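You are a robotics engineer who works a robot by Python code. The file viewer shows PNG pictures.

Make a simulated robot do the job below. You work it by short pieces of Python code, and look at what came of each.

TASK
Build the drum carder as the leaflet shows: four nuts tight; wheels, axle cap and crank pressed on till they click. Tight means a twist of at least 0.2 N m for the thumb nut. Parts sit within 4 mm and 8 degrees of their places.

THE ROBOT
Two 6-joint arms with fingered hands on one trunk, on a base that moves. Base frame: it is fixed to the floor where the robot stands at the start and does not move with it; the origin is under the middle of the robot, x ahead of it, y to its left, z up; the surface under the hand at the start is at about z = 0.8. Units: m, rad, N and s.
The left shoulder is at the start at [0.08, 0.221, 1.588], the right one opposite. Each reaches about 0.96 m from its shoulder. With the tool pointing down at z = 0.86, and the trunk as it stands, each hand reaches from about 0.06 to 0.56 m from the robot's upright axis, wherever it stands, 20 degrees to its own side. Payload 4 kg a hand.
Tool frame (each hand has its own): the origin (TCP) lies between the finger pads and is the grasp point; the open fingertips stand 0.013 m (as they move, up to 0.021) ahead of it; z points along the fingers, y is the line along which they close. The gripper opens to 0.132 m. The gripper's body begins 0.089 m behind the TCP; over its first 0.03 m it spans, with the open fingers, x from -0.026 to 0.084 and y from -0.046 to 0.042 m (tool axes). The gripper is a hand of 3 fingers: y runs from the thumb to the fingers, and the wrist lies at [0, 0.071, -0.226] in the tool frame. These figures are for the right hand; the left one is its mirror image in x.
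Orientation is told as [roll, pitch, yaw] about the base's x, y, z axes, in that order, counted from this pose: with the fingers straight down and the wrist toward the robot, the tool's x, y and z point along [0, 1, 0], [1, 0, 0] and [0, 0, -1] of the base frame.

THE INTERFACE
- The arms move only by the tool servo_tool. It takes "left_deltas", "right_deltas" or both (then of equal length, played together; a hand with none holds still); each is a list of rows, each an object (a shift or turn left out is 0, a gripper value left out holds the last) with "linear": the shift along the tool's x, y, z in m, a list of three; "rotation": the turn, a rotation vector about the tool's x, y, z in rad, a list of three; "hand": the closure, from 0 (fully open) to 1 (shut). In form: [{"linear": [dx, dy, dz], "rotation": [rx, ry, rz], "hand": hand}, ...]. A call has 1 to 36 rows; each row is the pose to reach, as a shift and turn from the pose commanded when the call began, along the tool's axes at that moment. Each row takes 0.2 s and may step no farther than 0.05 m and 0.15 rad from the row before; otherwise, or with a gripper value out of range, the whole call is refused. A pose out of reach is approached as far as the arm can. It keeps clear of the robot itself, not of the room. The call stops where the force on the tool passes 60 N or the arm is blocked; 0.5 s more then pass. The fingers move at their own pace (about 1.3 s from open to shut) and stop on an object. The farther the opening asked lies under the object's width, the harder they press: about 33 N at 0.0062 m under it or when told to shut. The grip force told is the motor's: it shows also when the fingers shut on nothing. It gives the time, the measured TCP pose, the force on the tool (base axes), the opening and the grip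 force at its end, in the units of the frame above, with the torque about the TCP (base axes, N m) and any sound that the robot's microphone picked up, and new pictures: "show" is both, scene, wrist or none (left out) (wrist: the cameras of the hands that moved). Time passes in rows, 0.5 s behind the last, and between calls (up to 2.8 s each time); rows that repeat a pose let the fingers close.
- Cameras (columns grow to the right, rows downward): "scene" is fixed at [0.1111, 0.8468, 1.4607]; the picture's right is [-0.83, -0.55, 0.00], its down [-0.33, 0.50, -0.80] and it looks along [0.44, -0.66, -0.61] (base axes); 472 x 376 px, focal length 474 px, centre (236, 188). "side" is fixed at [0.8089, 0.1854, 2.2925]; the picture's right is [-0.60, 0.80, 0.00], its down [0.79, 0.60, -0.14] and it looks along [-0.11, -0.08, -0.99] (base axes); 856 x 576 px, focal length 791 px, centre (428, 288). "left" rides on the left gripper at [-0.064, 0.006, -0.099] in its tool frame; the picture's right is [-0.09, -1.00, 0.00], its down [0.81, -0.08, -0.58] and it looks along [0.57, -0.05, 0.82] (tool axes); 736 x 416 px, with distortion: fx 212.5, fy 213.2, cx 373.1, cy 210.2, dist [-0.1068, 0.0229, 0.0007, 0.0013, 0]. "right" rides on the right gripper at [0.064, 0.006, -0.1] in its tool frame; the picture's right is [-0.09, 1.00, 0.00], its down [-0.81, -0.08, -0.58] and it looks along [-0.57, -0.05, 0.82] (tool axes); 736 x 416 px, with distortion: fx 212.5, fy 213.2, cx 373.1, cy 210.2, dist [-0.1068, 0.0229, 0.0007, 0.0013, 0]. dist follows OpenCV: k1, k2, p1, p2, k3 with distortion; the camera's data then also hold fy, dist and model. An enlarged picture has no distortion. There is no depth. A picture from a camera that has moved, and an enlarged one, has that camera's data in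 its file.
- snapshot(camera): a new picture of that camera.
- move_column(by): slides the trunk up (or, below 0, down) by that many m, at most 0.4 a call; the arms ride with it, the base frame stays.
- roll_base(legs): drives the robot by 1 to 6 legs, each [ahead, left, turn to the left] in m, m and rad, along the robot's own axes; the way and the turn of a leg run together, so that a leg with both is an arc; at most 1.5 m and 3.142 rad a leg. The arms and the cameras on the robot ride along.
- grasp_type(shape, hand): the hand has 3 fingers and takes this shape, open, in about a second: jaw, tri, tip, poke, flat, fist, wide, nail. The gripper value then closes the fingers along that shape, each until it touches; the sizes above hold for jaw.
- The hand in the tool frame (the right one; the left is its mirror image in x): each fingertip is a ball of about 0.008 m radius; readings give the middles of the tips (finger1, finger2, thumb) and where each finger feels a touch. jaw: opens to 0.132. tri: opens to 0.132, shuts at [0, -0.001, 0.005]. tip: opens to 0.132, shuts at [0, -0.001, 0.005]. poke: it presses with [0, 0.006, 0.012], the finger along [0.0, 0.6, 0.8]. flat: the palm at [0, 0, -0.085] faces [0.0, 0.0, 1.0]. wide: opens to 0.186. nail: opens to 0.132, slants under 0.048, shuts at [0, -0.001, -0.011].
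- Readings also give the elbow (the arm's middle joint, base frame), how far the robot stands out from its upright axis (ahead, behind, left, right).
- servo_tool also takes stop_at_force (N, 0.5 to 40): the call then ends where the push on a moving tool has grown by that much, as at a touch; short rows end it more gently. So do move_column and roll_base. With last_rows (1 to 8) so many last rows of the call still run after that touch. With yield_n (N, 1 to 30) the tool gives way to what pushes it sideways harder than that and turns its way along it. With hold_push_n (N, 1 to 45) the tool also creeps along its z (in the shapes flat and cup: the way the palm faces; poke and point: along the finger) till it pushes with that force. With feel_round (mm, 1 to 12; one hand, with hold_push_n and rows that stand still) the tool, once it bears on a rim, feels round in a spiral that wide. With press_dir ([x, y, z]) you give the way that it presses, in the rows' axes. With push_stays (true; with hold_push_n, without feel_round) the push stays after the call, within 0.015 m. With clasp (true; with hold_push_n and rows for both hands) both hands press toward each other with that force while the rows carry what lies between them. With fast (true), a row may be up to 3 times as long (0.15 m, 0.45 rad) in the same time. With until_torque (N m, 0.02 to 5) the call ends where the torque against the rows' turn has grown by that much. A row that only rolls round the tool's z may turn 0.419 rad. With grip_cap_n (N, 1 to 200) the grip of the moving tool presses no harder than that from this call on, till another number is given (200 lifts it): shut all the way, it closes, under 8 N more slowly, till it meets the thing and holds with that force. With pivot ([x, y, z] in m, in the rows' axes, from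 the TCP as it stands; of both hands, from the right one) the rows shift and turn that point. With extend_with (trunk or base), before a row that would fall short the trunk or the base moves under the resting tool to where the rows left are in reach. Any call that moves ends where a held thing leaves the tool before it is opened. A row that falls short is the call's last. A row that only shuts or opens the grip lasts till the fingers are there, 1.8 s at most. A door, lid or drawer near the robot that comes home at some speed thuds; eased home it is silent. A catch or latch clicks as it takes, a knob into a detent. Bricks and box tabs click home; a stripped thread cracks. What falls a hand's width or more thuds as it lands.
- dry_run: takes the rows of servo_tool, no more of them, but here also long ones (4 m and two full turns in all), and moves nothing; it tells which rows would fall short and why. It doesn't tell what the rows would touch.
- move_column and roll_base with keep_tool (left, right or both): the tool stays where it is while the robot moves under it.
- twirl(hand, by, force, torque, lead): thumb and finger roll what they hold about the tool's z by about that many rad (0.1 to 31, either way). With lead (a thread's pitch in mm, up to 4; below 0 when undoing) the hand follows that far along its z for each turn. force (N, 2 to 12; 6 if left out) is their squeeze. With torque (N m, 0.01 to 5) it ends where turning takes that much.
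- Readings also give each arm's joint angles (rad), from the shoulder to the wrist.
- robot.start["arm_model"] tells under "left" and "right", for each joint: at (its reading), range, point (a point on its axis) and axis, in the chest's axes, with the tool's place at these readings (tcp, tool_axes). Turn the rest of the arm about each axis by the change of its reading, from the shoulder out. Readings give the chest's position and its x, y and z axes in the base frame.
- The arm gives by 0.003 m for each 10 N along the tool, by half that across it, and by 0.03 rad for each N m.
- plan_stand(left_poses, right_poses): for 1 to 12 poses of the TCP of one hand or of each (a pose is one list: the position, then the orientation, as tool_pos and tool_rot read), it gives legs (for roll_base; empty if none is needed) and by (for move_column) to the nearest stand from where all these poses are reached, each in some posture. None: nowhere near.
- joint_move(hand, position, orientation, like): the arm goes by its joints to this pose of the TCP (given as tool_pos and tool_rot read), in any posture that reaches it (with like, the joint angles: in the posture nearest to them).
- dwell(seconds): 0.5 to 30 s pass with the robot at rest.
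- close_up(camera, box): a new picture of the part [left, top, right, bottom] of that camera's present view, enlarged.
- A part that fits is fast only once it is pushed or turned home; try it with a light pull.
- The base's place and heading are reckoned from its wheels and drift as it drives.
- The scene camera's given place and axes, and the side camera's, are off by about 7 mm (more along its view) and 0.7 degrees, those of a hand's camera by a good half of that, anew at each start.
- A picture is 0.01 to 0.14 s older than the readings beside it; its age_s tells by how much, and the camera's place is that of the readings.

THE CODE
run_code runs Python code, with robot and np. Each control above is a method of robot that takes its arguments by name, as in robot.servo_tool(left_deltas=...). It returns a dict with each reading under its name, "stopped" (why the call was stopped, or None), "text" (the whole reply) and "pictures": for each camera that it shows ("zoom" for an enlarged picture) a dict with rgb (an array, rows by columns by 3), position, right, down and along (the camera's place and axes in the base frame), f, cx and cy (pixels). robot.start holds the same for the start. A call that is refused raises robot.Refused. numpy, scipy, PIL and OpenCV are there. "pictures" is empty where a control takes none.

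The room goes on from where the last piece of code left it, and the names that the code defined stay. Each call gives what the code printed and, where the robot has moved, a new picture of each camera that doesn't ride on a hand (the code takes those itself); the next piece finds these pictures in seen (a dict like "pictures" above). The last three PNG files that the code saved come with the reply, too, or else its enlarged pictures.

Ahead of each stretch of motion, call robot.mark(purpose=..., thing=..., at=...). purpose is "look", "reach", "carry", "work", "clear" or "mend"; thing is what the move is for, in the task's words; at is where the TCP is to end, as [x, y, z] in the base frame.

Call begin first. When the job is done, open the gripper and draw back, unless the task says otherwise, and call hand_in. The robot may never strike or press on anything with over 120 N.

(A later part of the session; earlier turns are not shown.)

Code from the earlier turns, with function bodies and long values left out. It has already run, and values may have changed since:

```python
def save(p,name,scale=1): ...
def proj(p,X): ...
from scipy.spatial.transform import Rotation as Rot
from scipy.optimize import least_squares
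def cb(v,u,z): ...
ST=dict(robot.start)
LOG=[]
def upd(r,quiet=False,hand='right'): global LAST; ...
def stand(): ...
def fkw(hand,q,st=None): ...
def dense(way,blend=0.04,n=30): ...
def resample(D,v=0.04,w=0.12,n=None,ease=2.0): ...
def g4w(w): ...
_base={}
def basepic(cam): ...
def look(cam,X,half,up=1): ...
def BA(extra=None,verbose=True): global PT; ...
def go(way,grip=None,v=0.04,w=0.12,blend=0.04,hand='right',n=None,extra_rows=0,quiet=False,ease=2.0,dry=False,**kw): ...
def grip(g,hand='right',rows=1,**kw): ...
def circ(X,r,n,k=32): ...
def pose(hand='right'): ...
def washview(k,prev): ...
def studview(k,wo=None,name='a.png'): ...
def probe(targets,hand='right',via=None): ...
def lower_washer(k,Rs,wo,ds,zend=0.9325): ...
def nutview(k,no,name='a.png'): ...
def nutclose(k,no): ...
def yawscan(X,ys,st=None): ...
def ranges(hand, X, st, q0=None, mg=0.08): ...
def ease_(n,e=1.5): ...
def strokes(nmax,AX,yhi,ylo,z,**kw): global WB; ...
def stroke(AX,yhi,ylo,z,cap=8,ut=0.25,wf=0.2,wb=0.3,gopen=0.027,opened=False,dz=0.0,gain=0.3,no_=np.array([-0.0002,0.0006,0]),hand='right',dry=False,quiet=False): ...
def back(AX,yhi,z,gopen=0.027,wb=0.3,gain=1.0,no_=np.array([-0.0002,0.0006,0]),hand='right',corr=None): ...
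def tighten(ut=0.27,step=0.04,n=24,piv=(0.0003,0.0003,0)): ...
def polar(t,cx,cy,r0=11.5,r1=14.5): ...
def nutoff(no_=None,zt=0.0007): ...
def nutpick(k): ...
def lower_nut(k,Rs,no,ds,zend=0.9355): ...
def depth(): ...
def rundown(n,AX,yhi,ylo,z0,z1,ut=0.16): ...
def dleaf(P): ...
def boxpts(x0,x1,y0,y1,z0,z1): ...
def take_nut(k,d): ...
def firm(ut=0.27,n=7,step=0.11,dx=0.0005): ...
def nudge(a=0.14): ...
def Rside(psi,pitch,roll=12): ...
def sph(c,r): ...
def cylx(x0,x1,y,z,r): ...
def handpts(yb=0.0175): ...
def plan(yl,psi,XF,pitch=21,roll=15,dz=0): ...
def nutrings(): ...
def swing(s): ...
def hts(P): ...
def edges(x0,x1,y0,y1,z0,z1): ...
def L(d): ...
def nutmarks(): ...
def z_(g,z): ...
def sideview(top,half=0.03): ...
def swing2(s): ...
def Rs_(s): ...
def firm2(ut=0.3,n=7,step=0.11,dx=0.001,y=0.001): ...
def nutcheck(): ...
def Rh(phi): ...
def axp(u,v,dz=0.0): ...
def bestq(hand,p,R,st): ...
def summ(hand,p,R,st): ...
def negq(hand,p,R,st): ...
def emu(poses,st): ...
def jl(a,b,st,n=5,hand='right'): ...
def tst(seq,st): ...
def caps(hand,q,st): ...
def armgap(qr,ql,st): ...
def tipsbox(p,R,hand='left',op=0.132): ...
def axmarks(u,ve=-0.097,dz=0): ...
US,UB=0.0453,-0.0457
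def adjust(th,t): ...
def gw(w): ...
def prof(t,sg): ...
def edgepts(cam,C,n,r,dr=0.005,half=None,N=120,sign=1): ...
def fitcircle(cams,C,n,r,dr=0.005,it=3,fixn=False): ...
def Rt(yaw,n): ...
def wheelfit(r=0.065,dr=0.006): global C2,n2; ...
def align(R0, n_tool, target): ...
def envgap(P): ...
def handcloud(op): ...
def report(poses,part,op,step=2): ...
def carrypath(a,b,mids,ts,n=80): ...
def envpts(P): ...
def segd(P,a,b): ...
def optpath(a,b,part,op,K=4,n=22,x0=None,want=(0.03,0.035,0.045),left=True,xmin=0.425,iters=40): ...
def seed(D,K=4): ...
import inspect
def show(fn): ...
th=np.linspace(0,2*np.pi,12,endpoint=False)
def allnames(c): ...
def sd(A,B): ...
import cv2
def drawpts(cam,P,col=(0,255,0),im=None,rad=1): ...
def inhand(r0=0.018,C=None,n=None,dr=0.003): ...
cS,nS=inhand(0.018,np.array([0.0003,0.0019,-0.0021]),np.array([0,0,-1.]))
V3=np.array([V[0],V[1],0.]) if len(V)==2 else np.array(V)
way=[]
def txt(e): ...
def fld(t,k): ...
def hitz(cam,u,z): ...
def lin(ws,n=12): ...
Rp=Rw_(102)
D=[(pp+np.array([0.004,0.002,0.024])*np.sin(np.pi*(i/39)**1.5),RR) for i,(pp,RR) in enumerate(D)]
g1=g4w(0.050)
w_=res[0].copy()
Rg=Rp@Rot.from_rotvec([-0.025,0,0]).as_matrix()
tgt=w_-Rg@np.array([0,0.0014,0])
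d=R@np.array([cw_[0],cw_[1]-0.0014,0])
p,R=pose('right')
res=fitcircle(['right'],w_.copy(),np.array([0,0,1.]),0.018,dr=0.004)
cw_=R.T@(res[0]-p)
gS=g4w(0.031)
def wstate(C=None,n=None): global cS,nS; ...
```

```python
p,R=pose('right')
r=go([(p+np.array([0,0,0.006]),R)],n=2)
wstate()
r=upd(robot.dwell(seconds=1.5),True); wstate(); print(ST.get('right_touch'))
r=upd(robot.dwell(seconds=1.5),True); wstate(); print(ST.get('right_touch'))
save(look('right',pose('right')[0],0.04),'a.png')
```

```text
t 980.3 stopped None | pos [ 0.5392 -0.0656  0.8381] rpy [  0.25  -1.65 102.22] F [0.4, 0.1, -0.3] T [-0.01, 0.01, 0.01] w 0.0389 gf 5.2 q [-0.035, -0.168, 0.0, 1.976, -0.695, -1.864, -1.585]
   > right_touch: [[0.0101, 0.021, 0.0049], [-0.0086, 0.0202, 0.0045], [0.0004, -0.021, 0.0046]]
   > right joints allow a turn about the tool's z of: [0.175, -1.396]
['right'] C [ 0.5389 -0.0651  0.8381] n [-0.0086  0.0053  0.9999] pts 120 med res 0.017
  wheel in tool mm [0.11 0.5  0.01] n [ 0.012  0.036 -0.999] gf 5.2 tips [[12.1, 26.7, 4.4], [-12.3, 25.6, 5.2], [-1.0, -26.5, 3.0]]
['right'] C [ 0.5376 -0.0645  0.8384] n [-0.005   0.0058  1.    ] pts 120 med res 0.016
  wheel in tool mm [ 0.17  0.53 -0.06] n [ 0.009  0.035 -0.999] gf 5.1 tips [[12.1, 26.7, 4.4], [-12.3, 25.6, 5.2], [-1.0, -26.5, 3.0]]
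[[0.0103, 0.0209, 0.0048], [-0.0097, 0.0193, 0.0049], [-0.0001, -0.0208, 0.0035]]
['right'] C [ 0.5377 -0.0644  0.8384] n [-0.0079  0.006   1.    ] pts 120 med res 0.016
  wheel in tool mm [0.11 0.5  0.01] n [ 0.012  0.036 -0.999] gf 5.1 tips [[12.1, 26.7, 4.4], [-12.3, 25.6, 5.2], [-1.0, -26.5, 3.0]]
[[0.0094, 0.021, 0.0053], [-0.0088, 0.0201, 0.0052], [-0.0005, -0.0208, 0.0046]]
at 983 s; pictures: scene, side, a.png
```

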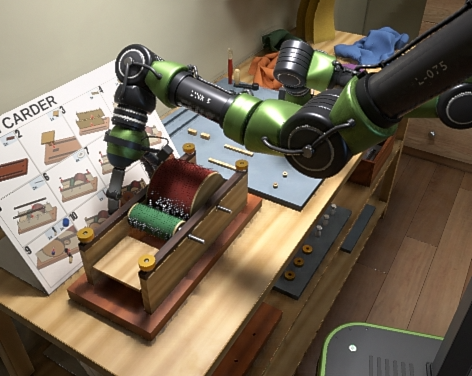

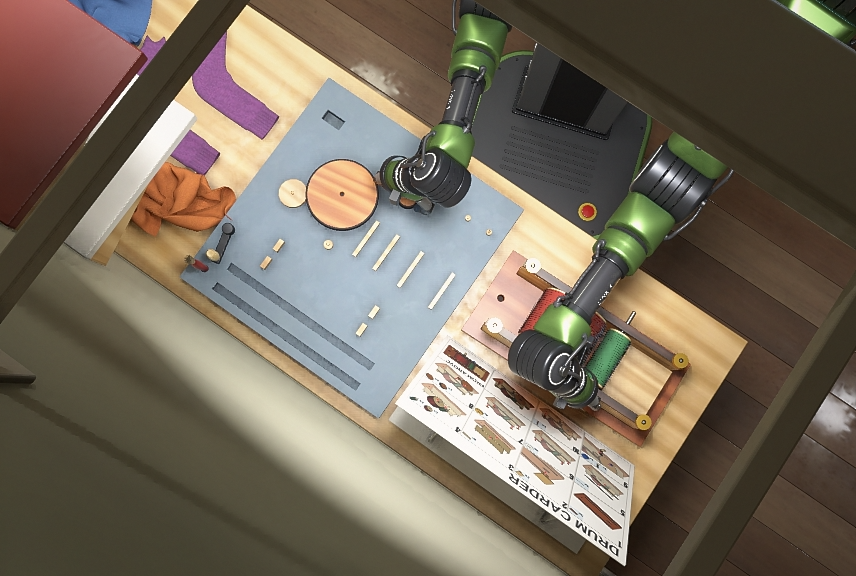

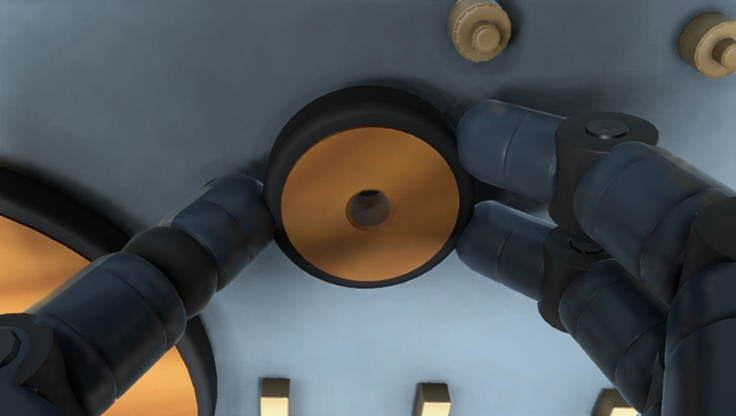

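```python
p,R=pose('right')
a_=(p+np.array([0,0,0.022]),R); RS=align(Rh(65),-nS,V3); pS=axp(UB,-0.112)-RS@(cS-nS*0.015)
partS=np.vstack([np.c_[0.022*np.cos(th),0.022*np.sin(th),np.full(12,z)] for z in (0.0,0.015)])
DS,xS=optpath(a_,(pS,RS),partS,0.044,iters=25)
report(DS,partS,0.044,step=6)
```

```text
cost 0.224 model err [ 0.      0.0002 -0.0002] [-0.0017  0.0013  0.0001]
margin 0.1
0 [ 0.538 -0.065  0.86 ] [-0.01  0.03 -1.  ] part (0.028, 0.201) 0.336 hand (0.028, 0.172) arm 0.172 (0.169, 'wrist', 'fore') [-0.7 -1.9 -1.6]
6 [ 0.542 -0.065  0.888] [ 0.06 -0.15 -0.99] part (0.052, 0.208) 0.334 hand (0.037, 0.174) arm 0.154 (0.133, 'wrist', 'fore') [-0.9 -1.9 -1.8]
12 [ 0.541 -0.064  0.906] [ 0.13 -0.33 -0.94] part (0.067, 0.214) 0.331 hand (0.05, 0.173) arm 0.131 (0.102, 'wrist', 'fore') [-1.1 -1.8 -1.8]
18 [ 0.537 -0.061  0.917] [ 0.19 -0.49 -0.85] part (0.076, 0.215) 0.328 hand (0.063, 0.15) arm 0.105 (0.076, 'wrist', 'fore') [-1.3 -1.8 -1.9]
24 [ 0.531 -0.054  0.925] [ 0.27 -0.63 -0.72] part (0.082, 0.212) 0.322 hand (0.062, 0.126) arm 0.081 (0.06, 'wrist', 'elbow') [-1.5 -1.8 -2. ]
30 [ 0.522 -0.04   0.93 ] [ 0.37 -0.73 -0.57] part (0.086, 0.203) 0.313 hand (0.066, 0.104) arm 0.072 (0.045, 'wrist', 'elbow') [-1.6 -1.8 -2. ]
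36 [ 0.511 -0.021  0.934] [ 0.48 -0.77 -0.41] part (0.087, 0.188) 0.3 hand (0.063, 0.087) arm 0.085 (0.05, 'wrist', 'elbow') [-1.8 -1.8 -2. ]
42 [0.498 0.004 0.935] [ 0.61 -0.76 -0.25] part (0.079, 0.167) 0.278 hand (0.058, 0.076) arm 0.114 (0.071, 'wrist', 'elbow') [-1.9 -1.8 -2. ]
48 [0.485 0.034 0.934] [ 0.72 -0.69 -0.11] part (0.092, 0.135) 0.25 hand (0.057, 0.075) arm 0.144 (0.098, 'wrist', 'elbow') [-2.  -1.8 -2. ]
54 [0.472 0.069 0.931] [ 0.82 -0.58 -0.01] part (0.092, 0.1) 0.22 hand (0.051, 0.083) arm 0.161 (0.124, 'hand', 'elbow') [-2.1 -1.8 -2. ]
60 [0.461 0.112 0.927] [ 0.9  -0.44  0.05] part (0.087, 0.064) 0.19 hand (0.044, 0.063) arm 0.177 (0.102, 'fing', 'fore') [-2.2 -1.8 -1.9]
66 [0.453 0.162 0.921] [ 0.95 -0.29  0.07] part (0.085, 0.035) 0.162 hand (0.045, 0.038) arm 0.189 (0.076, 'fing', 'fore') [-2.2 -1.8 -1.8]
72 [0.448 0.221 0.913] [ 0.99 -0.14  0.05] part (0.086, 0.038) 0.142 hand (0.042, 0.04) arm 0.196 (0.059, 'fing', 'fore') [-2.2 -1.7 -1.7]
78 [0.448 0.289 0.902] [ 1.    0.02 -0.01] part (0.075, 0.016) 0.137 hand (0.034, 0.021) arm 0.194 (0.063, 'fing', 'fore') [-2.3 -1.6 -1.5]
79 [0.449 0.301 0.9  ] [ 1.    0.05 -0.03] part (0.072, 0.022) 0.134 hand (0.032, 0.023) arm 0.192 (0.067, 'fing', 'elbow') [-2.3 -1.6 -1.5]
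at 983 s; pictures: none, as the robot has not moved
```

```python
robot.mark(purpose='carry',thing='small wheel',at=[float(x) for x in pS])
r=go(DS[:19],v=0.018,w=0.08,blend=0.0)
wstate()
```

```text
IK: lim margin 0.11, maxstep 0.06, end q [-0.41 -0.2   0.    2.01 -1.29 -1.82 -1.93] min|q6| 1.82
t 986.4 stopped None | pos [ 0.5381 -0.0603  0.9174] rpy [ 10.96  30.19 132.28] F [0.8, -0.4, -0.2] T [-0.02, -0.01, -0.04] w 0.0387 gf 5.9 q [-0.424, -0.187, 0.0, 2.016, -1.288, -1.831, -1.932]
   > right_touch: [[0.0097, 0.0207, 0.0048], [-0.0091, 0.0199, 0.005], [-0.0003, -0.0211, 0.0038]]
   > right joints allow a turn about the tool's z of: [0.175, -1.047]
['right'] C [ 0.5377 -0.0601  0.9172] n [-0.2154  0.5066  0.8349] pts 120 med res 0.018
  wheel in tool mm [0.22 0.43 0.02] n [ 0.009  0.029 -1.   ] gf 5.9 tips [[12.1, 26.7, 4.4], [-12.3, 25.6, 5.2], [-0.2, -28.0, 3.4]]
at 986 s; pictures: scene, side, 1994_zoom.png, 1995_zoom.png, 1996_zoom.png
```

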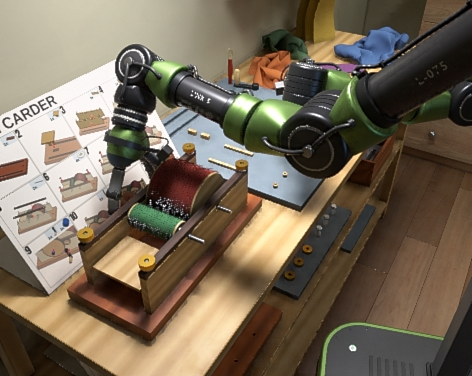

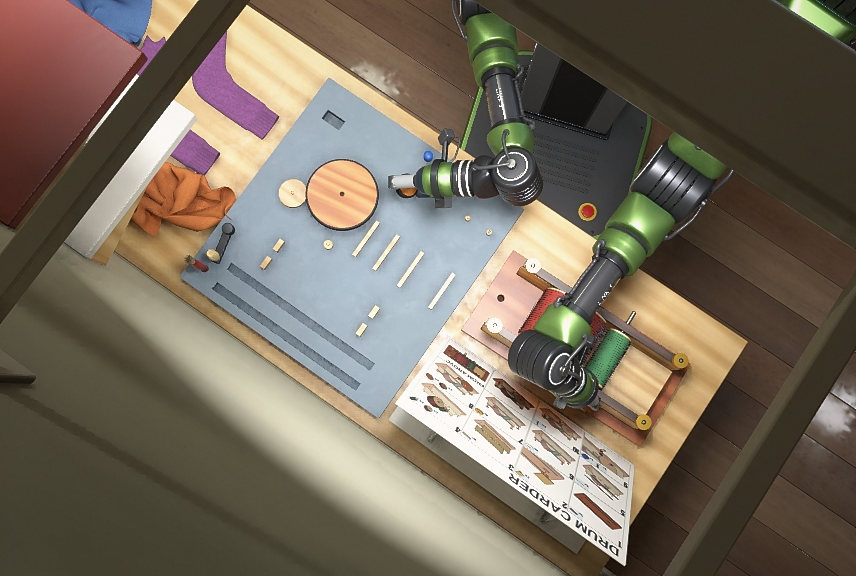

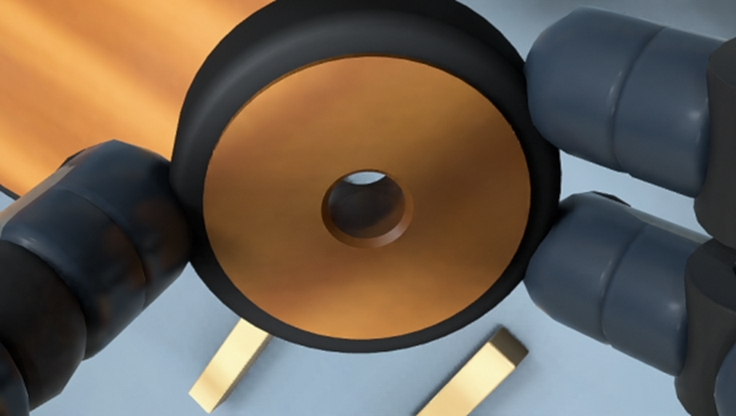

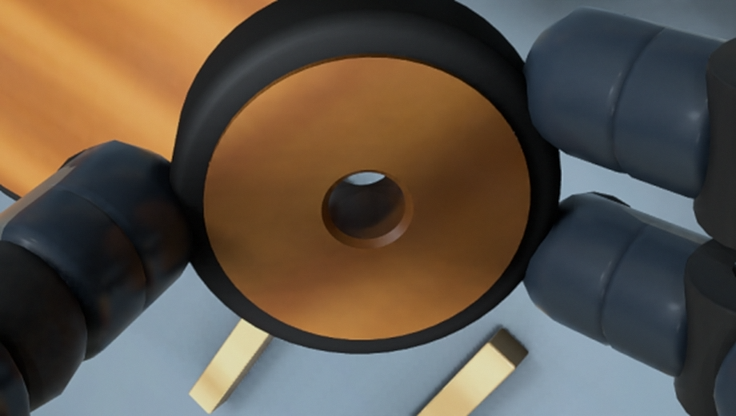

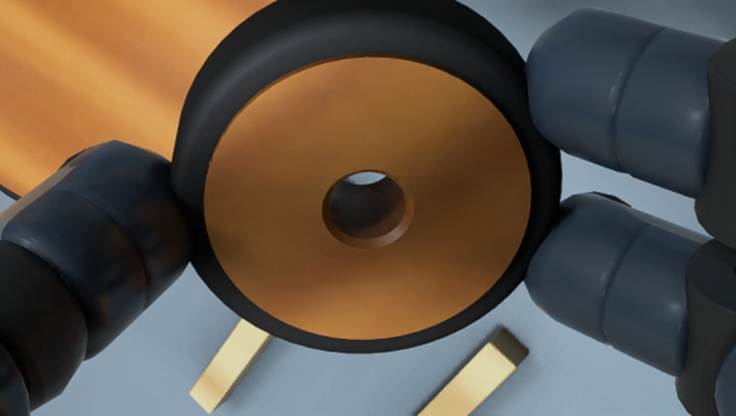

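```python
r=go(DS[20:44],v=0.018,w=0.08,blend=0.0)
wstate()
save(basepic('right'),'a.png')
```

```text
IK: lim margin 0.17, maxstep 0.06, end q [-0.92 -0.19  0.    1.58 -1.92 -1.84 -2.04] min|q6| 1.82
t 989.9 stopped None | pos [0.4966 0.0075 0.9343] rpy [  66.05   57.5  -160.36] F [-0.1, -0.3, 0.3] T [-0.02, 0.0, 0.01] w 0.0327 gf 5.0 q [-0.929, -0.188, 0.0, 1.578, -1.923, -1.843, -2.04]
   > right_touch: [[0.0106, 0.0195, 0.0048], [-0.0095, 0.0199, 0.0046], [-0.0005, -0.0214, 0.0042]]
   > right joints allow a turn about the tool's z of: [0.175, -1.047]
['right'] C [0.4975 0.0058 0.9337] n [-0.6743  0.7013  0.2312] pts 104 med res 0.037
  wheel in tool mm [0.29 0.32 1.96] n [ 0.061  0.02  -0.998] gf 5.0 tips [[11.6, 24.3, 5.2], [-12.9, 23.2, 5.4], [-0.4, -25.7, 3.9]]
at 990 s; pictures: scene, side, a.png
```

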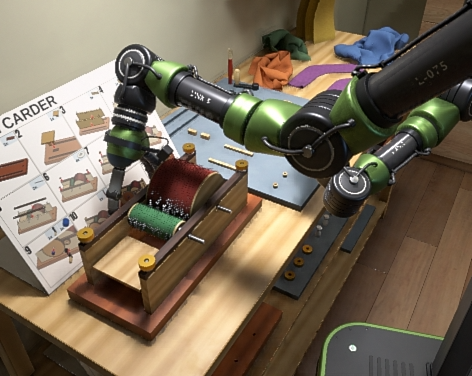

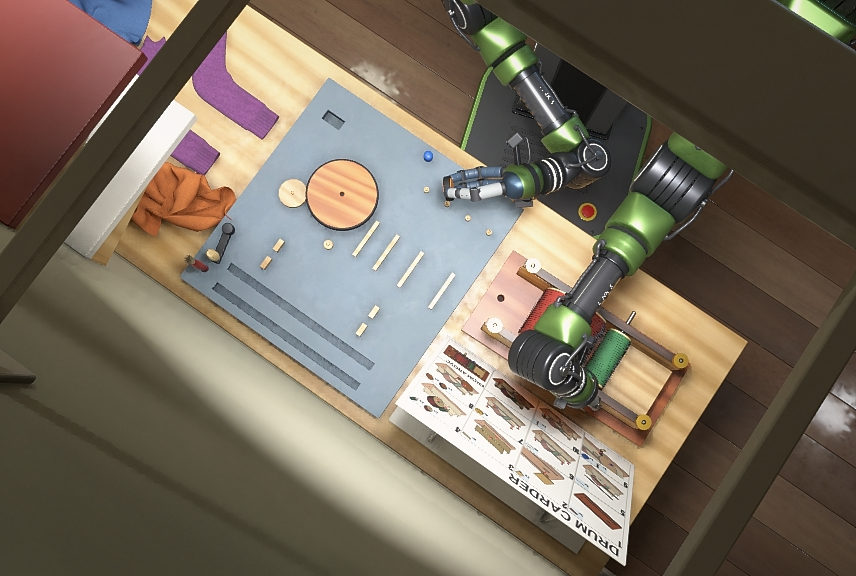

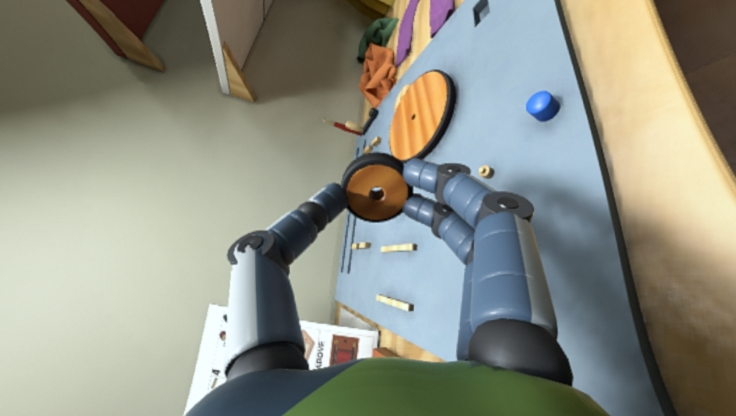

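```python
p,R=pose('right')
Z=look('right',p+R@cS,0.03)
im=drawpts(Z,circ(p+R@cS,0.018,R@nS,48))
for t in np.array(ST['right_fingertips']): im=drawpts(Z,[p+R@t],col=(255,0,0),im=im,rad=3)
for t in np.array(ST['right_touch']): im=drawpts(Z,[p+R@t],col=(255,255,0),im=im,rad=3)
save(im,'a.png',1.8)
print(LOG[-1])
```

```text
time_s: 989.9
left_tool_pos: [0.6611, 0.3525, 0.895]
left_tool_rot: [0.001, -0.002, -1.431]
left_force: [0.6, -0.1, 0.0]
left_torque: [-0.02, -0.01, -0.04]
left_grip_width: 0.132
left_gripper_force: 0.0
left_shape: jaw
left_fingertips: [[-0.0119, 0.0741, 0.0054], [0.0122, 0.0745, 0.0059], [0.0, -0.0749, 0.0045]]
left_joint angles: [-0.358, 0.602, 0.0, 1.107, -0.703, -1.773, -1.538]
left_elbow: [0.3227, 0.2891, 1.1146]
right_tool_pos: [0.4941, 0.0015, 0.9345]
right_tool_rot: [1.154, 1.0, -2.808]
right_force: [-0.1, -0.3, 0.3]
right_torque: [-0.02, 0.0, 0.01]
right_grip_width: 0.0327
right_gripper_force: 5.0
right_shape: tip
right_fingertips: [[0.0116, 0.0243, 0.0052], [-0.0129, 0.0232, 0.0054], [-0.0004, -0.0257, 0.0039]]
right_touch: [[0.0106, 0.0195, 0.0048], [-0.0095, 0.0199, 0.0046], [-0.0005, -0.0214, 0.0042]]
right_joint angles: [-0.929, -0.188, 0.0, 1.578, -1.923, -1.843, -2.04]
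right_elbow: [0.2192, -0.1551, 1.0262]
right joints allow a turn about the tool's z of: [0.175, -1.047]
trunk travel left (down, up): [-0.653, 0.187]
robot x, y, heading: [0.0805, 0.0593, 0.344]
stands out: [0.689, 0.29, 0.313, 0.323]
chest position: [0.083, 0.0581, 1.4003]
chest axes: [[0.9428, 0.3334, -0.0022], [-0.3334, 0.9428, 0.0003], [0.0021, 0.0004, 1.0]]
at 990 s; pictures: a.png
```

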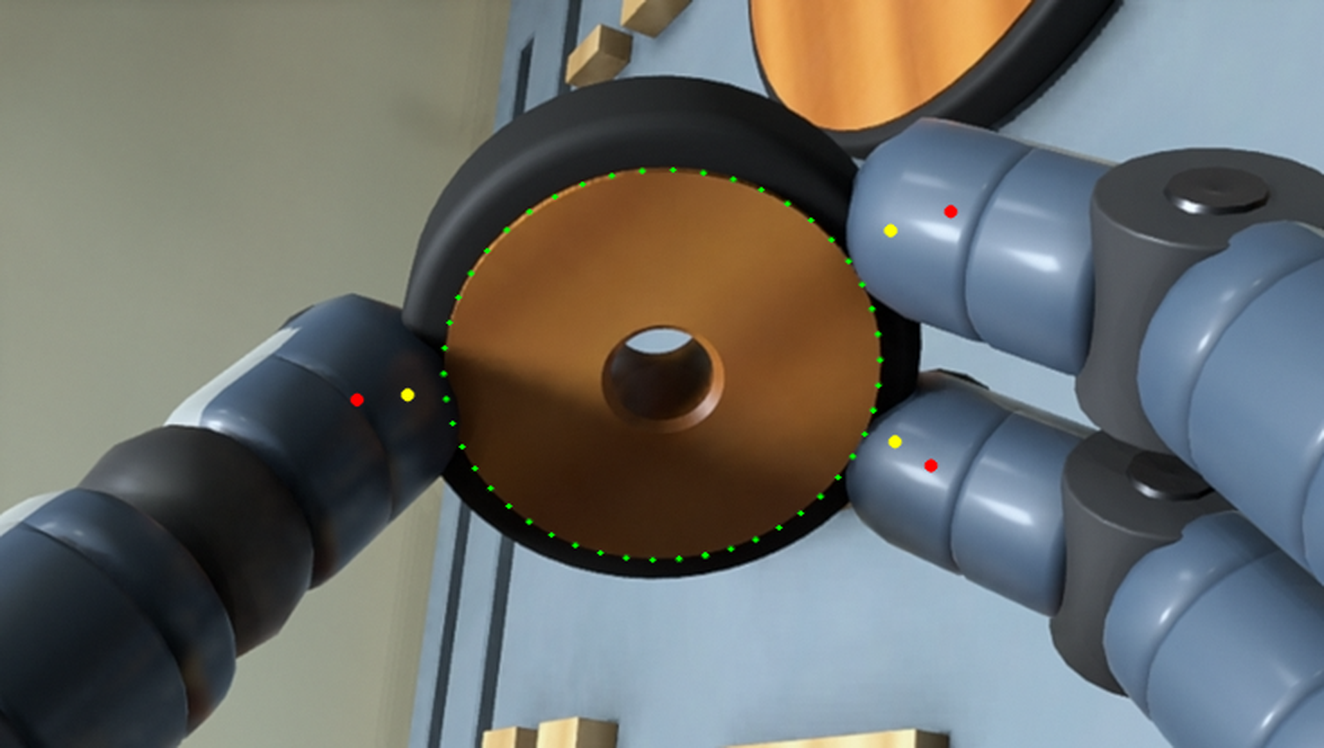

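```python
st=stand()
def qtraj(poses,q0):
    Q=[np.array(q0,float)]
    for pp,RR in poses:
        x0=Q[-1][[0,1,3,4,5,6]]
        def f_(x):
            q=np.insert(x,2,0.0); p_,R2=fkw('right',q,st)
            return np.r_[p_-pp,0.2*Rot.from_matrix(R2@RR.T).as_rotvec()]
        s=least_squares(f_,x0); Q.append(np.insert(s.x,2,0.0))
    return np.array(Q[1:])
def bias(Q,dt=0.2):
    out=[]
    for qa_,qb_ in zip(Q[:-1],Q[1:]):
        pa,_=fkw('right',qa_,st); pb,_=fkw('right',qb_,st); pm,Rm=fkw('right',(qa_+qb_)/2,st)
        out.append(Rm.T@((pa+pb-2*pm)/(dt/2)**2))
    return np.array(out)
def rowsof(ws,v,w): return resample(dense(ws,0.0),v,w)
from scipy.optimize import least_squares
q_s=[-0.035,-0.168,0.0,1.976,-0.695,-1.864,-1.585]
for nm,ws,v_s,w_s,q0 in [('stage1',[(DS[0][0]-np.array([0,0,0.022]),DS[0][1])]+DS[:19],0.018,0.08,q_s),('stage2',DS[18:44],0.018,0.08,[-0.424,-0.187,0.0,2.016,-1.288,-1.831,-1.932]),('rest',DS[43:],0.018,0.08,ST['right_joint angles']),('first',way,0.026,0.10,[0.22,0.236,0.0,1.593,-0.723,-1.791,-1.709])]:
    P_=[ws[0]]+list(rowsof(ws,v_s,w_s)); Q=qtraj(P_,q0); B=bias(Q)
    if nm=='first': B=B[:17]
    print(nm,len(P_),'int bias m/s',np.round(B.sum(0)*0.2,3),'max',np.round(np.abs(B).max(0),3))
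    print('   qdot max',np.round(np.abs(np.diff(Q,axis=0)).max(0)/0.2,2))
    if nm in('stage2','first'): print(np.round(np.diff(Q,axis=0)[:18]/0.2,2))
```

```text
stage1 14 int bias m/s [-0.006  0.004 -0.036] max [0.013 0.004 0.022]
   qdot max [0.2  0.03 0.   0.17 0.3  0.15 0.17]
stage2 15 int bias m/s [-0.001  0.001 -0.043] max [0.005 0.005 0.022]
   qdot max [0.22 0.01 0.   0.22 0.28 0.02 0.1 ]
[[-0.05 -0.    0.   -0.03 -0.07  0.   -0.03]
 [-0.15 -0.01  0.   -0.09 -0.21  0.01 -0.08]
 [-0.2  -0.01  0.   -0.14 -0.28  0.01 -0.1 ]
 [-0.2  -0.01  0.   -0.15 -0.28  0.   -0.09]
 [-0.21 -0.    0.   -0.16 -0.27 -0.   -0.08]
 [-0.21 -0.    0.   -0.17 -0.27 -0.01 -0.07]
 [-0.21 -0.    0.   -0.18 -0.27 -0.01 -0.06]
 [-0.21 -0.    0.   -0.19 -0.26 -0.02 -0.05]
 [-0.22  0.    0.   -0.2  -0.26 -0.02 -0.03]
 [-0.22  0.    0.   -0.2  -0.25 -0.02 -0.02]
 [-0.22  0.01  0.   -0.21 -0.25 -0.02 -0.01]
 [-0.22  0.01  0.   -0.22 -0.24 -0.02  0.01]
 [-0.16  0.01  0.   -0.17 -0.18 -0.01  0.02]
 [-0.05  0.01  0.   -0.06 -0.06 -0.    0.01]]
rest 21 int bias m/s [ 0.022  0.011 -0.053] max [0.012 0.01  0.024]
   qdot max [0.21 0.13 0.   0.24 0.22 0.14 0.17]
first 33 int bias m/s [ 0.023 -0.066 -0.053] max [0.014 0.036 0.04 ]
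   qdot max [0.36 0.16 0.   0.28 0.45 0.23 0.27]
[[-0.07 -0.03  0.    0.07 -0.11 -0.03 -0.06]
 [-0.2  -0.1   0.    0.18 -0.34 -0.09 -0.17]
 [-0.28 -0.15  0.    0.22 -0.45 -0.09 -0.21]
 [-0.29 -0.16  0.    0.18 -0.44 -0.07 -0.2 ]
 [-0.3  -0.16  0.    0.15 -0.43 -0.04 -0.18]
 [-0.31 -0.16  0.    0.11 -0.41 -0.03 -0.16]
 [-0.32 -0.16  0.    0.07 -0.38 -0.02 -0.14]
 [-0.32 -0.15  0.    0.04 -0.36 -0.01 -0.13]
 [-0.33 -0.15  0.    0.01 -0.34 -0.   -0.12]
 [-0.34 -0.14  0.   -0.01 -0.31 -0.   -0.1 ]
 [-0.35 -0.13  0.   -0.03 -0.29 -0.   -0.09]
 [-0.36 -0.12  0.   -0.06 -0.28 -0.   -0.08]
 [-0.36 -0.11  0.   -0.07 -0.27 -0.   -0.06]
 [-0.36 -0.1   0.   -0.09 -0.25  0.   -0.05]
 [-0.36 -0.08  0.   -0.11 -0.25  0.   -0.03]
 [-0.36 -0.07  0.   -0.13 -0.24  0.01 -0.01]
 [-0.35 -0.05  0.   -0.15 -0.23  0.01  0.01]
 [-0.34 -0.03  0.   -0.18 -0.23  0.01  0.04]]
at 990 s; pictures: none, as the robot has not moved
```

```python
r=go(DS[45:52],v=0.009,w=0.04,blend=0.0)
wstate()
save(look('right',pose('right')[0],0.03),'a.png')
```

```text
IK: lim margin 0.16, maxstep 0.02, end q [-1.05 -0.17  0.    1.43 -2.06 -1.84 -1.99] min|q6| 1.84
t 992.2 stopped None | pos [0.4772 0.0514 0.9341] rpy [  83.99   59.48 -134.93] F [0.2, -0.4, 1.0] T [0.02, 0.03, 0.03] w 0.0321 gf 4.8 q [-1.063, -0.161, 0.0, 1.431, -2.063, -1.847, -2.009]
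   > right_touch: [[0.0102, 0.0212, 0.0049], [-0.0098, 0.0202, 0.0051], [-0.0002, -0.0215, 0.0046]]
   > right joints allow a turn about the tool's z of: [0.175, -1.047]
['right'] C [0.4785 0.0492 0.9337] n [-0.8049  0.5882  0.0787] pts 97 med res 0.022
  wheel in tool mm [0.61 0.61 2.48] n [ 0.067  0.009 -0.998] gf 4.8 tips [[11.6, 24.3, 5.2], [-12.9, 23.2, 5.4], [-0.4, -25.7, 3.9]]
at 992 s; pictures: scene, side, a.png
```

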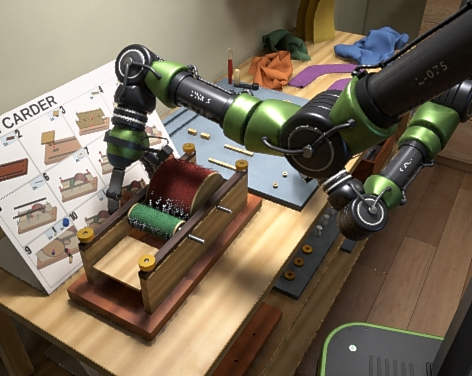

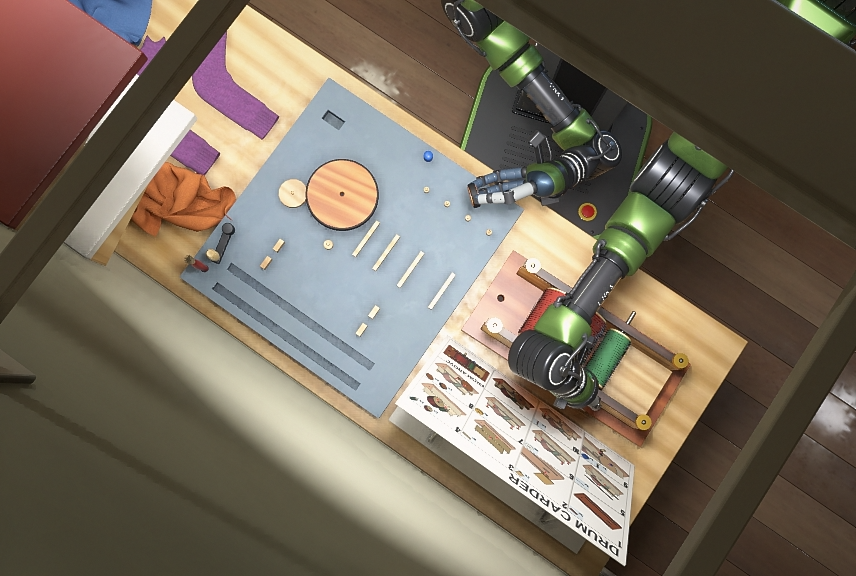

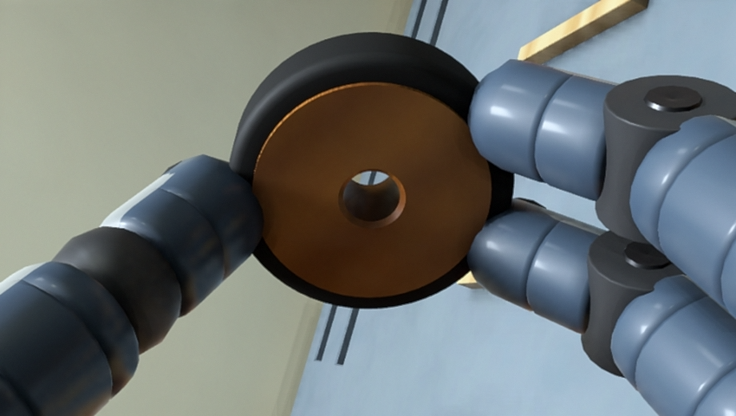

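```python
RS=align(Rh(65),-nS,V3); pS=axp(UB,-0.1055)-RS@(cS-nS*0.015)
tail=DS[51:]; m_=len(tail); way2=[]
dR=Rot.from_matrix(RS@tail[-1][1].T).as_rotvec(); dp=pS-tail[-1][0]; dv=(dp@V3)*V3
for i,(pp,RR) in enumerate(tail):
    s=i/(m_-1)
    way2.append((pp+(dp-dv)*s+dv*max(0,(s-0.85)/0.15),Rot.from_rotvec(dR*s).as_matrix()@RR))
partS=np.vstack([np.c_[0.022*np.cos(th),0.022*np.sin(th),np.full(12,z)] for z in (0.002,0.018)])
report(way2,partS,0.034,step=4)
for pp,RR in way2[-6:]:
    P_=pp+partS@RR.T; print(np.round(pp,4),'max v',np.round(((P_-cb(0,0,0))@V3).max(),4))
r=go(way2[1:],v=0.022,w=0.08,blend=0.0)
p,R=pose('right'); print('err',np.round(p-pS,4))
wstate()
c1=basepic('right'); save(c1,'a.png',1.5)
c2=look('scene',axp(UB,-0.1),0.05); im=drawpts(c2,axmarks(UB)); im=drawpts(c2,circ(p+R@cS,0.018,R@nS,24),im=im,col=(0,255,255)); save(im,'b.png',2)
c3=look('right',axp(US,-0.085),0.025); im=drawpts(c3,axmarks(US)); save(im,'c.png')
```

```text
margin 0.16
0 [0.479 0.051 0.933] [ 0.77 -0.63 -0.06] part (0.082, 0.119) 0.236 hand (0.054, 0.077) arm 0.152 (0.112, 'wrist', 'elbow') [-2.1 -1.8 -2. ]
4 [0.47  0.076 0.93 ] [ 0.83 -0.56  0.01] part (0.091, 0.094) 0.216 hand (0.05, 0.085) arm 0.162 (0.122, 'hand', 'elbow') [-2.1 -1.8 -2. ]
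8 [0.463 0.104 0.927] [ 0.88 -0.47  0.05] part (0.088, 0.07) 0.196 hand (0.044, 0.07) arm 0.172 (0.107, 'fing', 'fore') [-2.2 -1.8 -1.9]
12 [0.457 0.136 0.924] [ 0.92 -0.38  0.08] part (0.085, 0.044) 0.176 hand (0.039, 0.046) arm 0.181 (0.088, 'fing', 'fore') [-2.2 -1.8 -1.8]
16 [0.452 0.172 0.919] [ 0.95 -0.29  0.09] part (0.092, 0.033) 0.158 hand (0.047, 0.038) arm 0.187 (0.072, 'fing', 'fore') [-2.2 -1.8 -1.8]
20 [0.448 0.211 0.914] [ 0.98 -0.19  0.09] part (0.087, 0.034) 0.144 hand (0.041, 0.039) arm 0.192 (0.061, 'fing', 'fore') [-2.3 -1.8 -1.7]
24 [0.447 0.255 0.907] [ 0.99 -0.09  0.06] part (0.081, 0.028) 0.138 hand (0.036, 0.038) arm 0.193 (0.059, 'fing', 'elbow') [-2.3 -1.7 -1.6]
28 [0.453 0.302 0.9  ] [1.   0.01 0.02] part (0.073, 0.018) 0.129 hand (0.03, 0.017) arm 0.187 (0.069, 'fing', 'fore') [-2.3 -1.7 -1.5]
28 [0.453 0.302 0.9  ] [1.   0.01 0.02] part (0.073, 0.018) 0.129 hand (0.03, 0.017) arm 0.187 (0.069, 'fing', 'fore') [-2.3 -1.7 -1.5]
[0.4472 0.2434 0.9092] max v -0.1105
[0.4473 0.2546 0.9075] max v -0.11
[0.4484 0.2662 0.9057] max v -0.1087
[0.4496 0.2779 0.9037] max v -0.1071
[0.451  0.2899 0.9017] max v -0.1054
[0.4526 0.3021 0.8995] max v -0.1035
  IK: lim margin 0.16, maxstep 0.05, end q [-1.22  0.21  0.    0.8  -2.28 -1.65 -1.49] min|q6| 1.65
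t 994.7 stopped stopped in row 11 (right hand): the held thing left the tool; the commanded pose is now the measured one | pos [0.4504 0.1942 0.918 ] rpy [101.58  63.44 -93.19] F [-1.0, 0.0, 0.4] T [-0.01, 0.02, 0.0] w 0.0293 gf 0.1 q [-1.229, 0.035, 0.0, 1.052, -2.257, -1.78, -1.723]
   > right joints allow a turn about the tool's z of: [0.349, -1.222]
   > stopped in row 11 (right hand): the held thing left the tool; the commanded pose is now the measured one
err [-0.0023 -0.1079  0.0184]
['right'] C [0.4489 0.1892 0.9192] n [-0.9239  0.3191  0.2113] pts 55 med res 0.905
  wheel in tool mm [ 5.19  1.18 -0.09] n [ 0.047 -0.308 -0.95 ] gf 0.1 tips [[11.7, 23.0, 5.0], [-12.9, 23.2, 5.4], [-0.3, -24.1, 4.5]]
Traceback (most recent call last):
  File "code306", line 15, in <module>
    c2=look('scene',axp(UB,-0.1),0.05); im=drawpts(c2,axmarks(UB)); im=drawpts(c2,circ(p+R@cS,0.018,R@nS,24),im=im,col=(0,255,255)); save(im,'b.png',2)
                                           ~~~~~~~^^^^^^^^^^^^^^^^
  File "code280", line 9, in drawpts
    u=proj(cam,X); cv2.circle(im,(int(round(u[0]*16)),int(round(u[1]*16))),rad*16,col,-1,cv2.LINE_AA,4)
                                      ~~~~~^^^^^^^^^
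TypeError: type numpy.ndarray doesn't define __round__ method
at 995 s; pictures: scene, side, a.png
```

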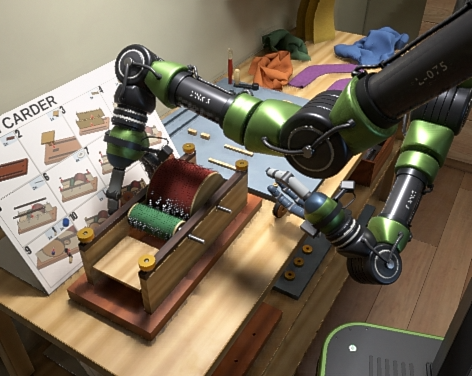

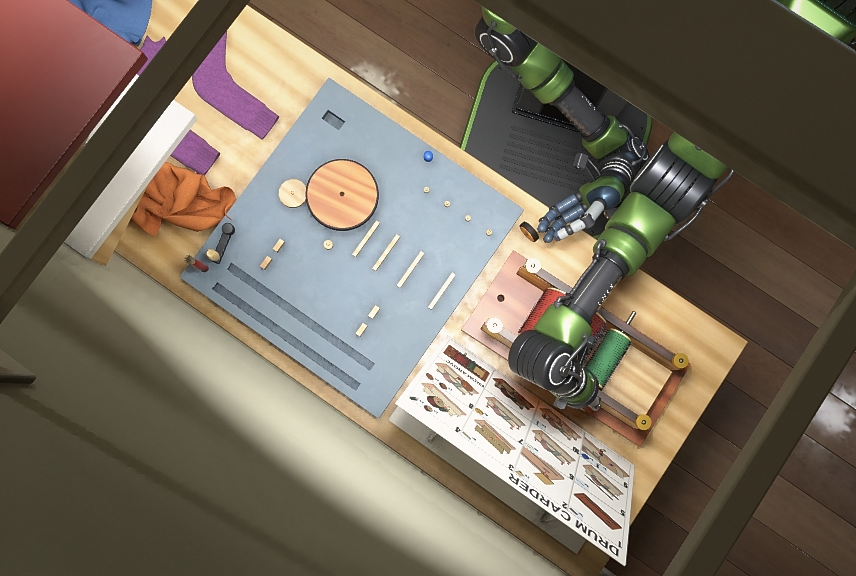

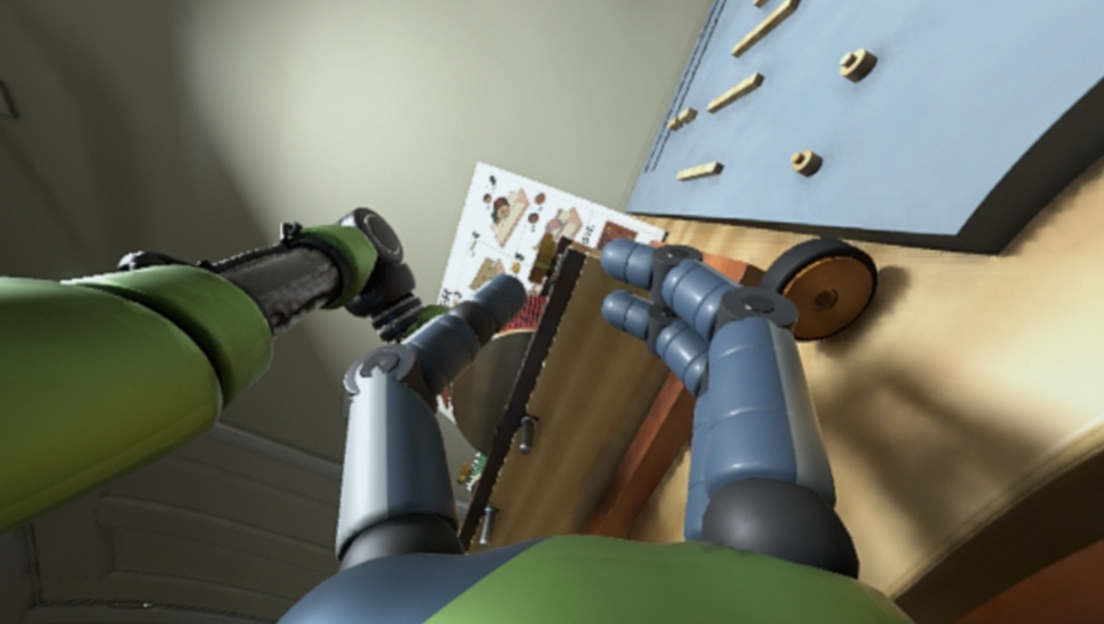

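```python
_base.clear()
Xw=np.array([0.445,0.155,0.827])
Z1=look('side',Xw,0.05); Z2=look('right',Xw,0.05); Z3=look('scene',Xw,0.05)
save(Z1,'a.png'); save(Z2,'b.png'); save(Z3,'c.png',1.5)
print(robot.snapshot(camera='side')['text'][:200])
```

```text
taken
at 995 s; pictures: a.png, b.png, c.png
```

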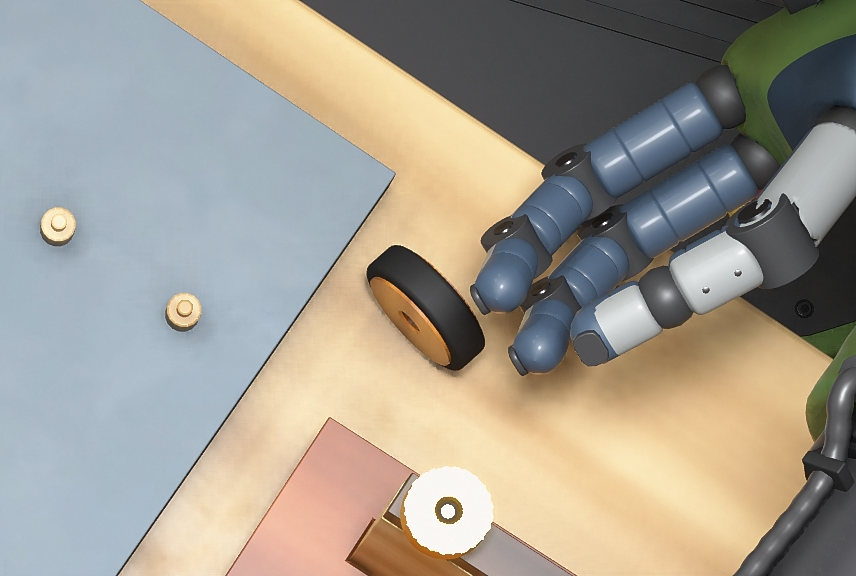

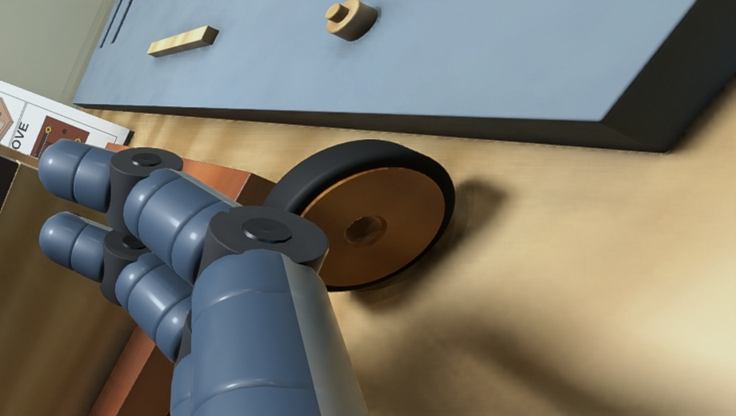

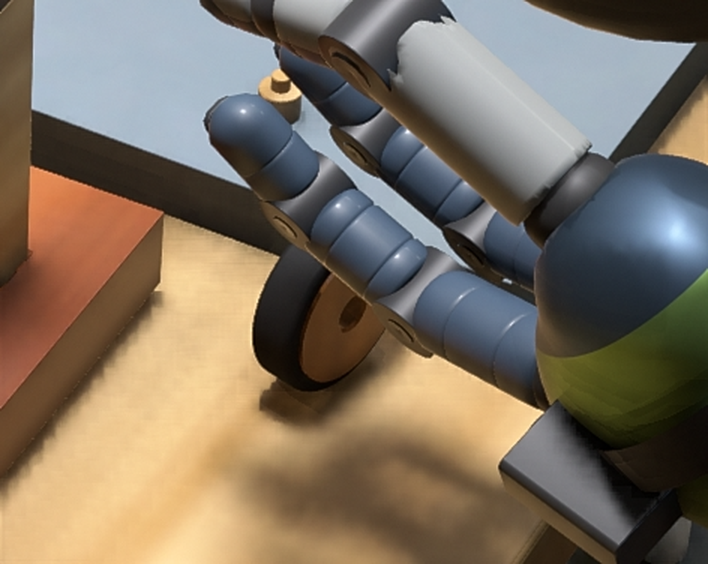

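```python
p,R=pose('right')
n0=np.array([-0.98,0.2,0.]); 
# initial guess from side cam: robot-side face centre via right cam ray at z=0.827
Z2=look('right',Xw,0.05)
c0=hitz(Z2,(365,230),0.827); print('robot face centre',c0)
Z1=look('side',Xw,0.05); c1_=hitz(Z1,(408,320),0.827); print('wall face centre',c1_)
resR=fitcircle(['right'],c0,n0,0.018,dr=0.003)
resS=fitcircle(['side'],c1_,-n0,0.018,dr=0.002)
for nm,uv,z in [('mat corner',(395,173),0.8172),('mat edge',(125,572),0.8172),('base corner',(330,418),0.8246),('table edge a',(300,3),0.805),('table edge b',(540,160),0.805)]: print(nm,np.round(hitz(Z1,uv,z),4))
Zf=look('right',p+R@np.array([0.01,0.03,-0.03]),0.045); save(Zf,'a.png',1.5)
Zt=look('right',p+R@np.array([0.0,-0.04,-0.03]),0.045); save(Zt,'b.png',1.5)
```

```text
robot face centre [0.43718879 0.15830783 0.827     ]
wall face centre [0.45705012 0.15609973 0.827     ]
['right'] C [0.4421 0.1586 0.8222] n [-0.9815  0.1902  0.0216] pts 91 med res 0.033
['side'] C [0.4582 0.1571 0.8325] n [ 0.9814 -0.1886  0.0355] pts 65 med res 0.173
mat corner [0.4189 0.1243 0.8172]
mat edge [0.5736 0.1332 0.8172]
base corner [0.4966 0.1552 0.8246]
table edge a [0.3893 0.0662 0.805 ]
table edge b [0.384  0.1582 0.805 ]
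at 995 s; pictures: a.png, b.png
```

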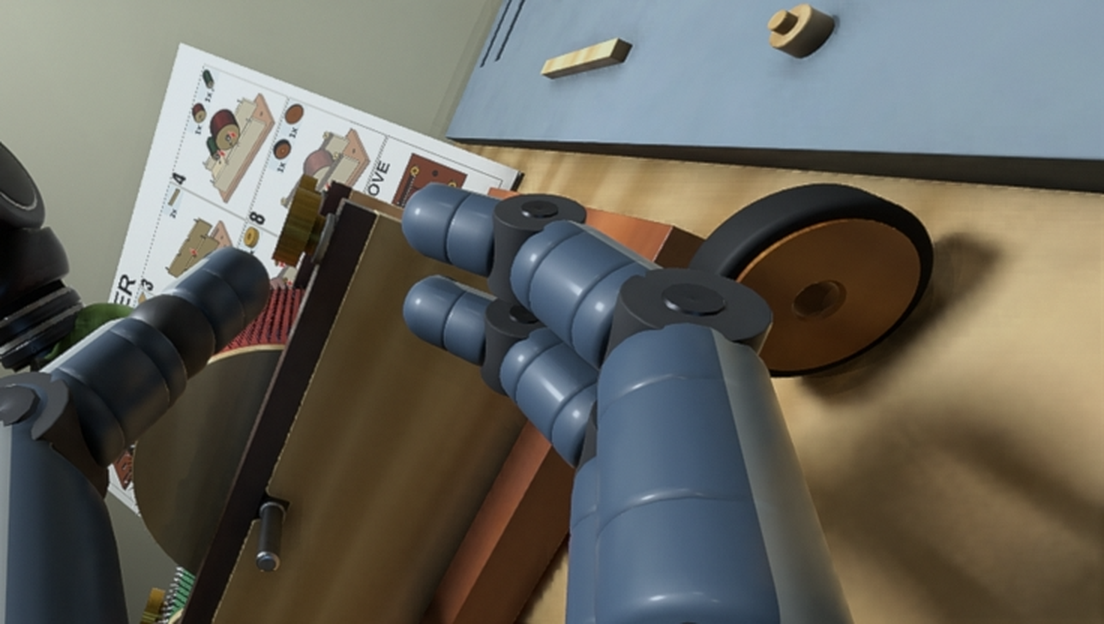

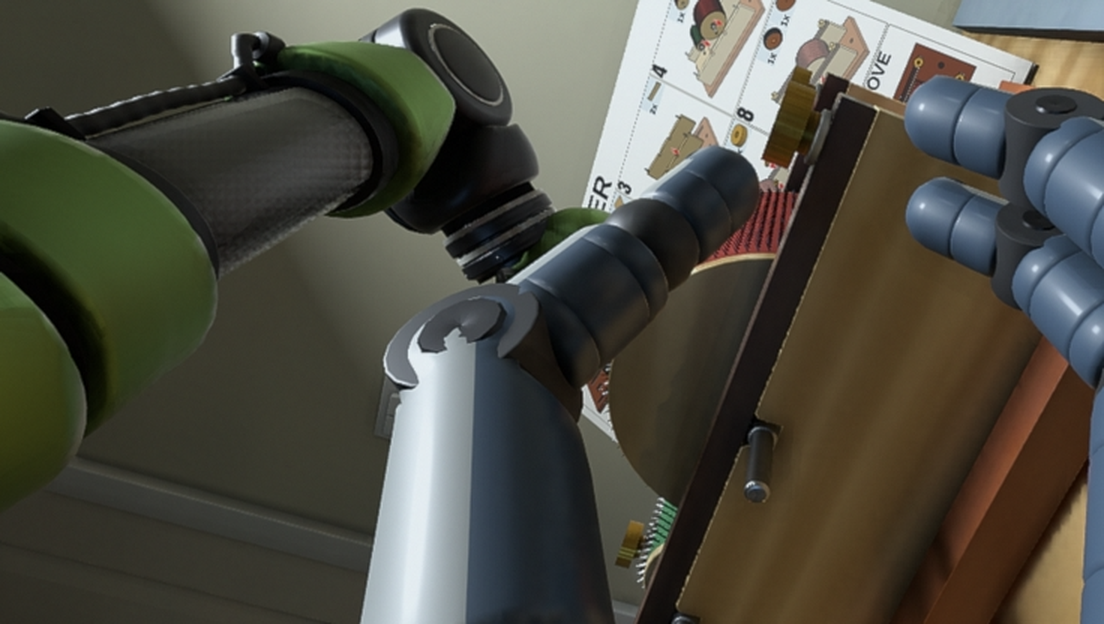

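```python
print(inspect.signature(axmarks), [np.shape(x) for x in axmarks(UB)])
def marks_(cam,Ms,col=(0,255,0),im=None):
    im=cam['rgb'].copy() if im is None else im
    for M in Ms:
        M=np.atleast_2d(M)
        for X in M:
            u=np.ravel(proj(cam,X)); cv2.circle(im,(int(round(u[0]*16)),int(round(u[1]*16))),16,col,-1,cv2.LINE_AA,4)
    return im
ims=[]
for X,Ms in [(axp(UB,-0.085),[circ(axp(UB,-0.0975),0.004,V3,12),circ(axp(UB,-0.0705),0.004,V3,12)]),(axp(US,-0.085),[circ(axp(US,-0.0975),0.004,V3,12),circ(axp(US,-0.0705),0.004,V3,12)]),(np.array([0.4189,0.1243,0.811]),[np.array([[0.4189,0.1243,0.8172],[0.4189,0.1243,0.805]])]),(PT['W1'],[circ(PT['W1'],0.003,[0,0,1],12)])]:
    Z=look('right',X,0.018); im=marks_(Z,Ms); h,w=im.shape[:2]; ims.append(im); print(Z['f'],np.linalg.norm(X-Z['position']))
save(np.vstack([np.hstack(ims[:2]),np.hstack(ims[2:])]),'a.png')
```

```text
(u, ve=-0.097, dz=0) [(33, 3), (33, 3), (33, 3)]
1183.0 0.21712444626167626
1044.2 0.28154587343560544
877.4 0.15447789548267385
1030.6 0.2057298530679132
at 995 s; pictures: a.png
```

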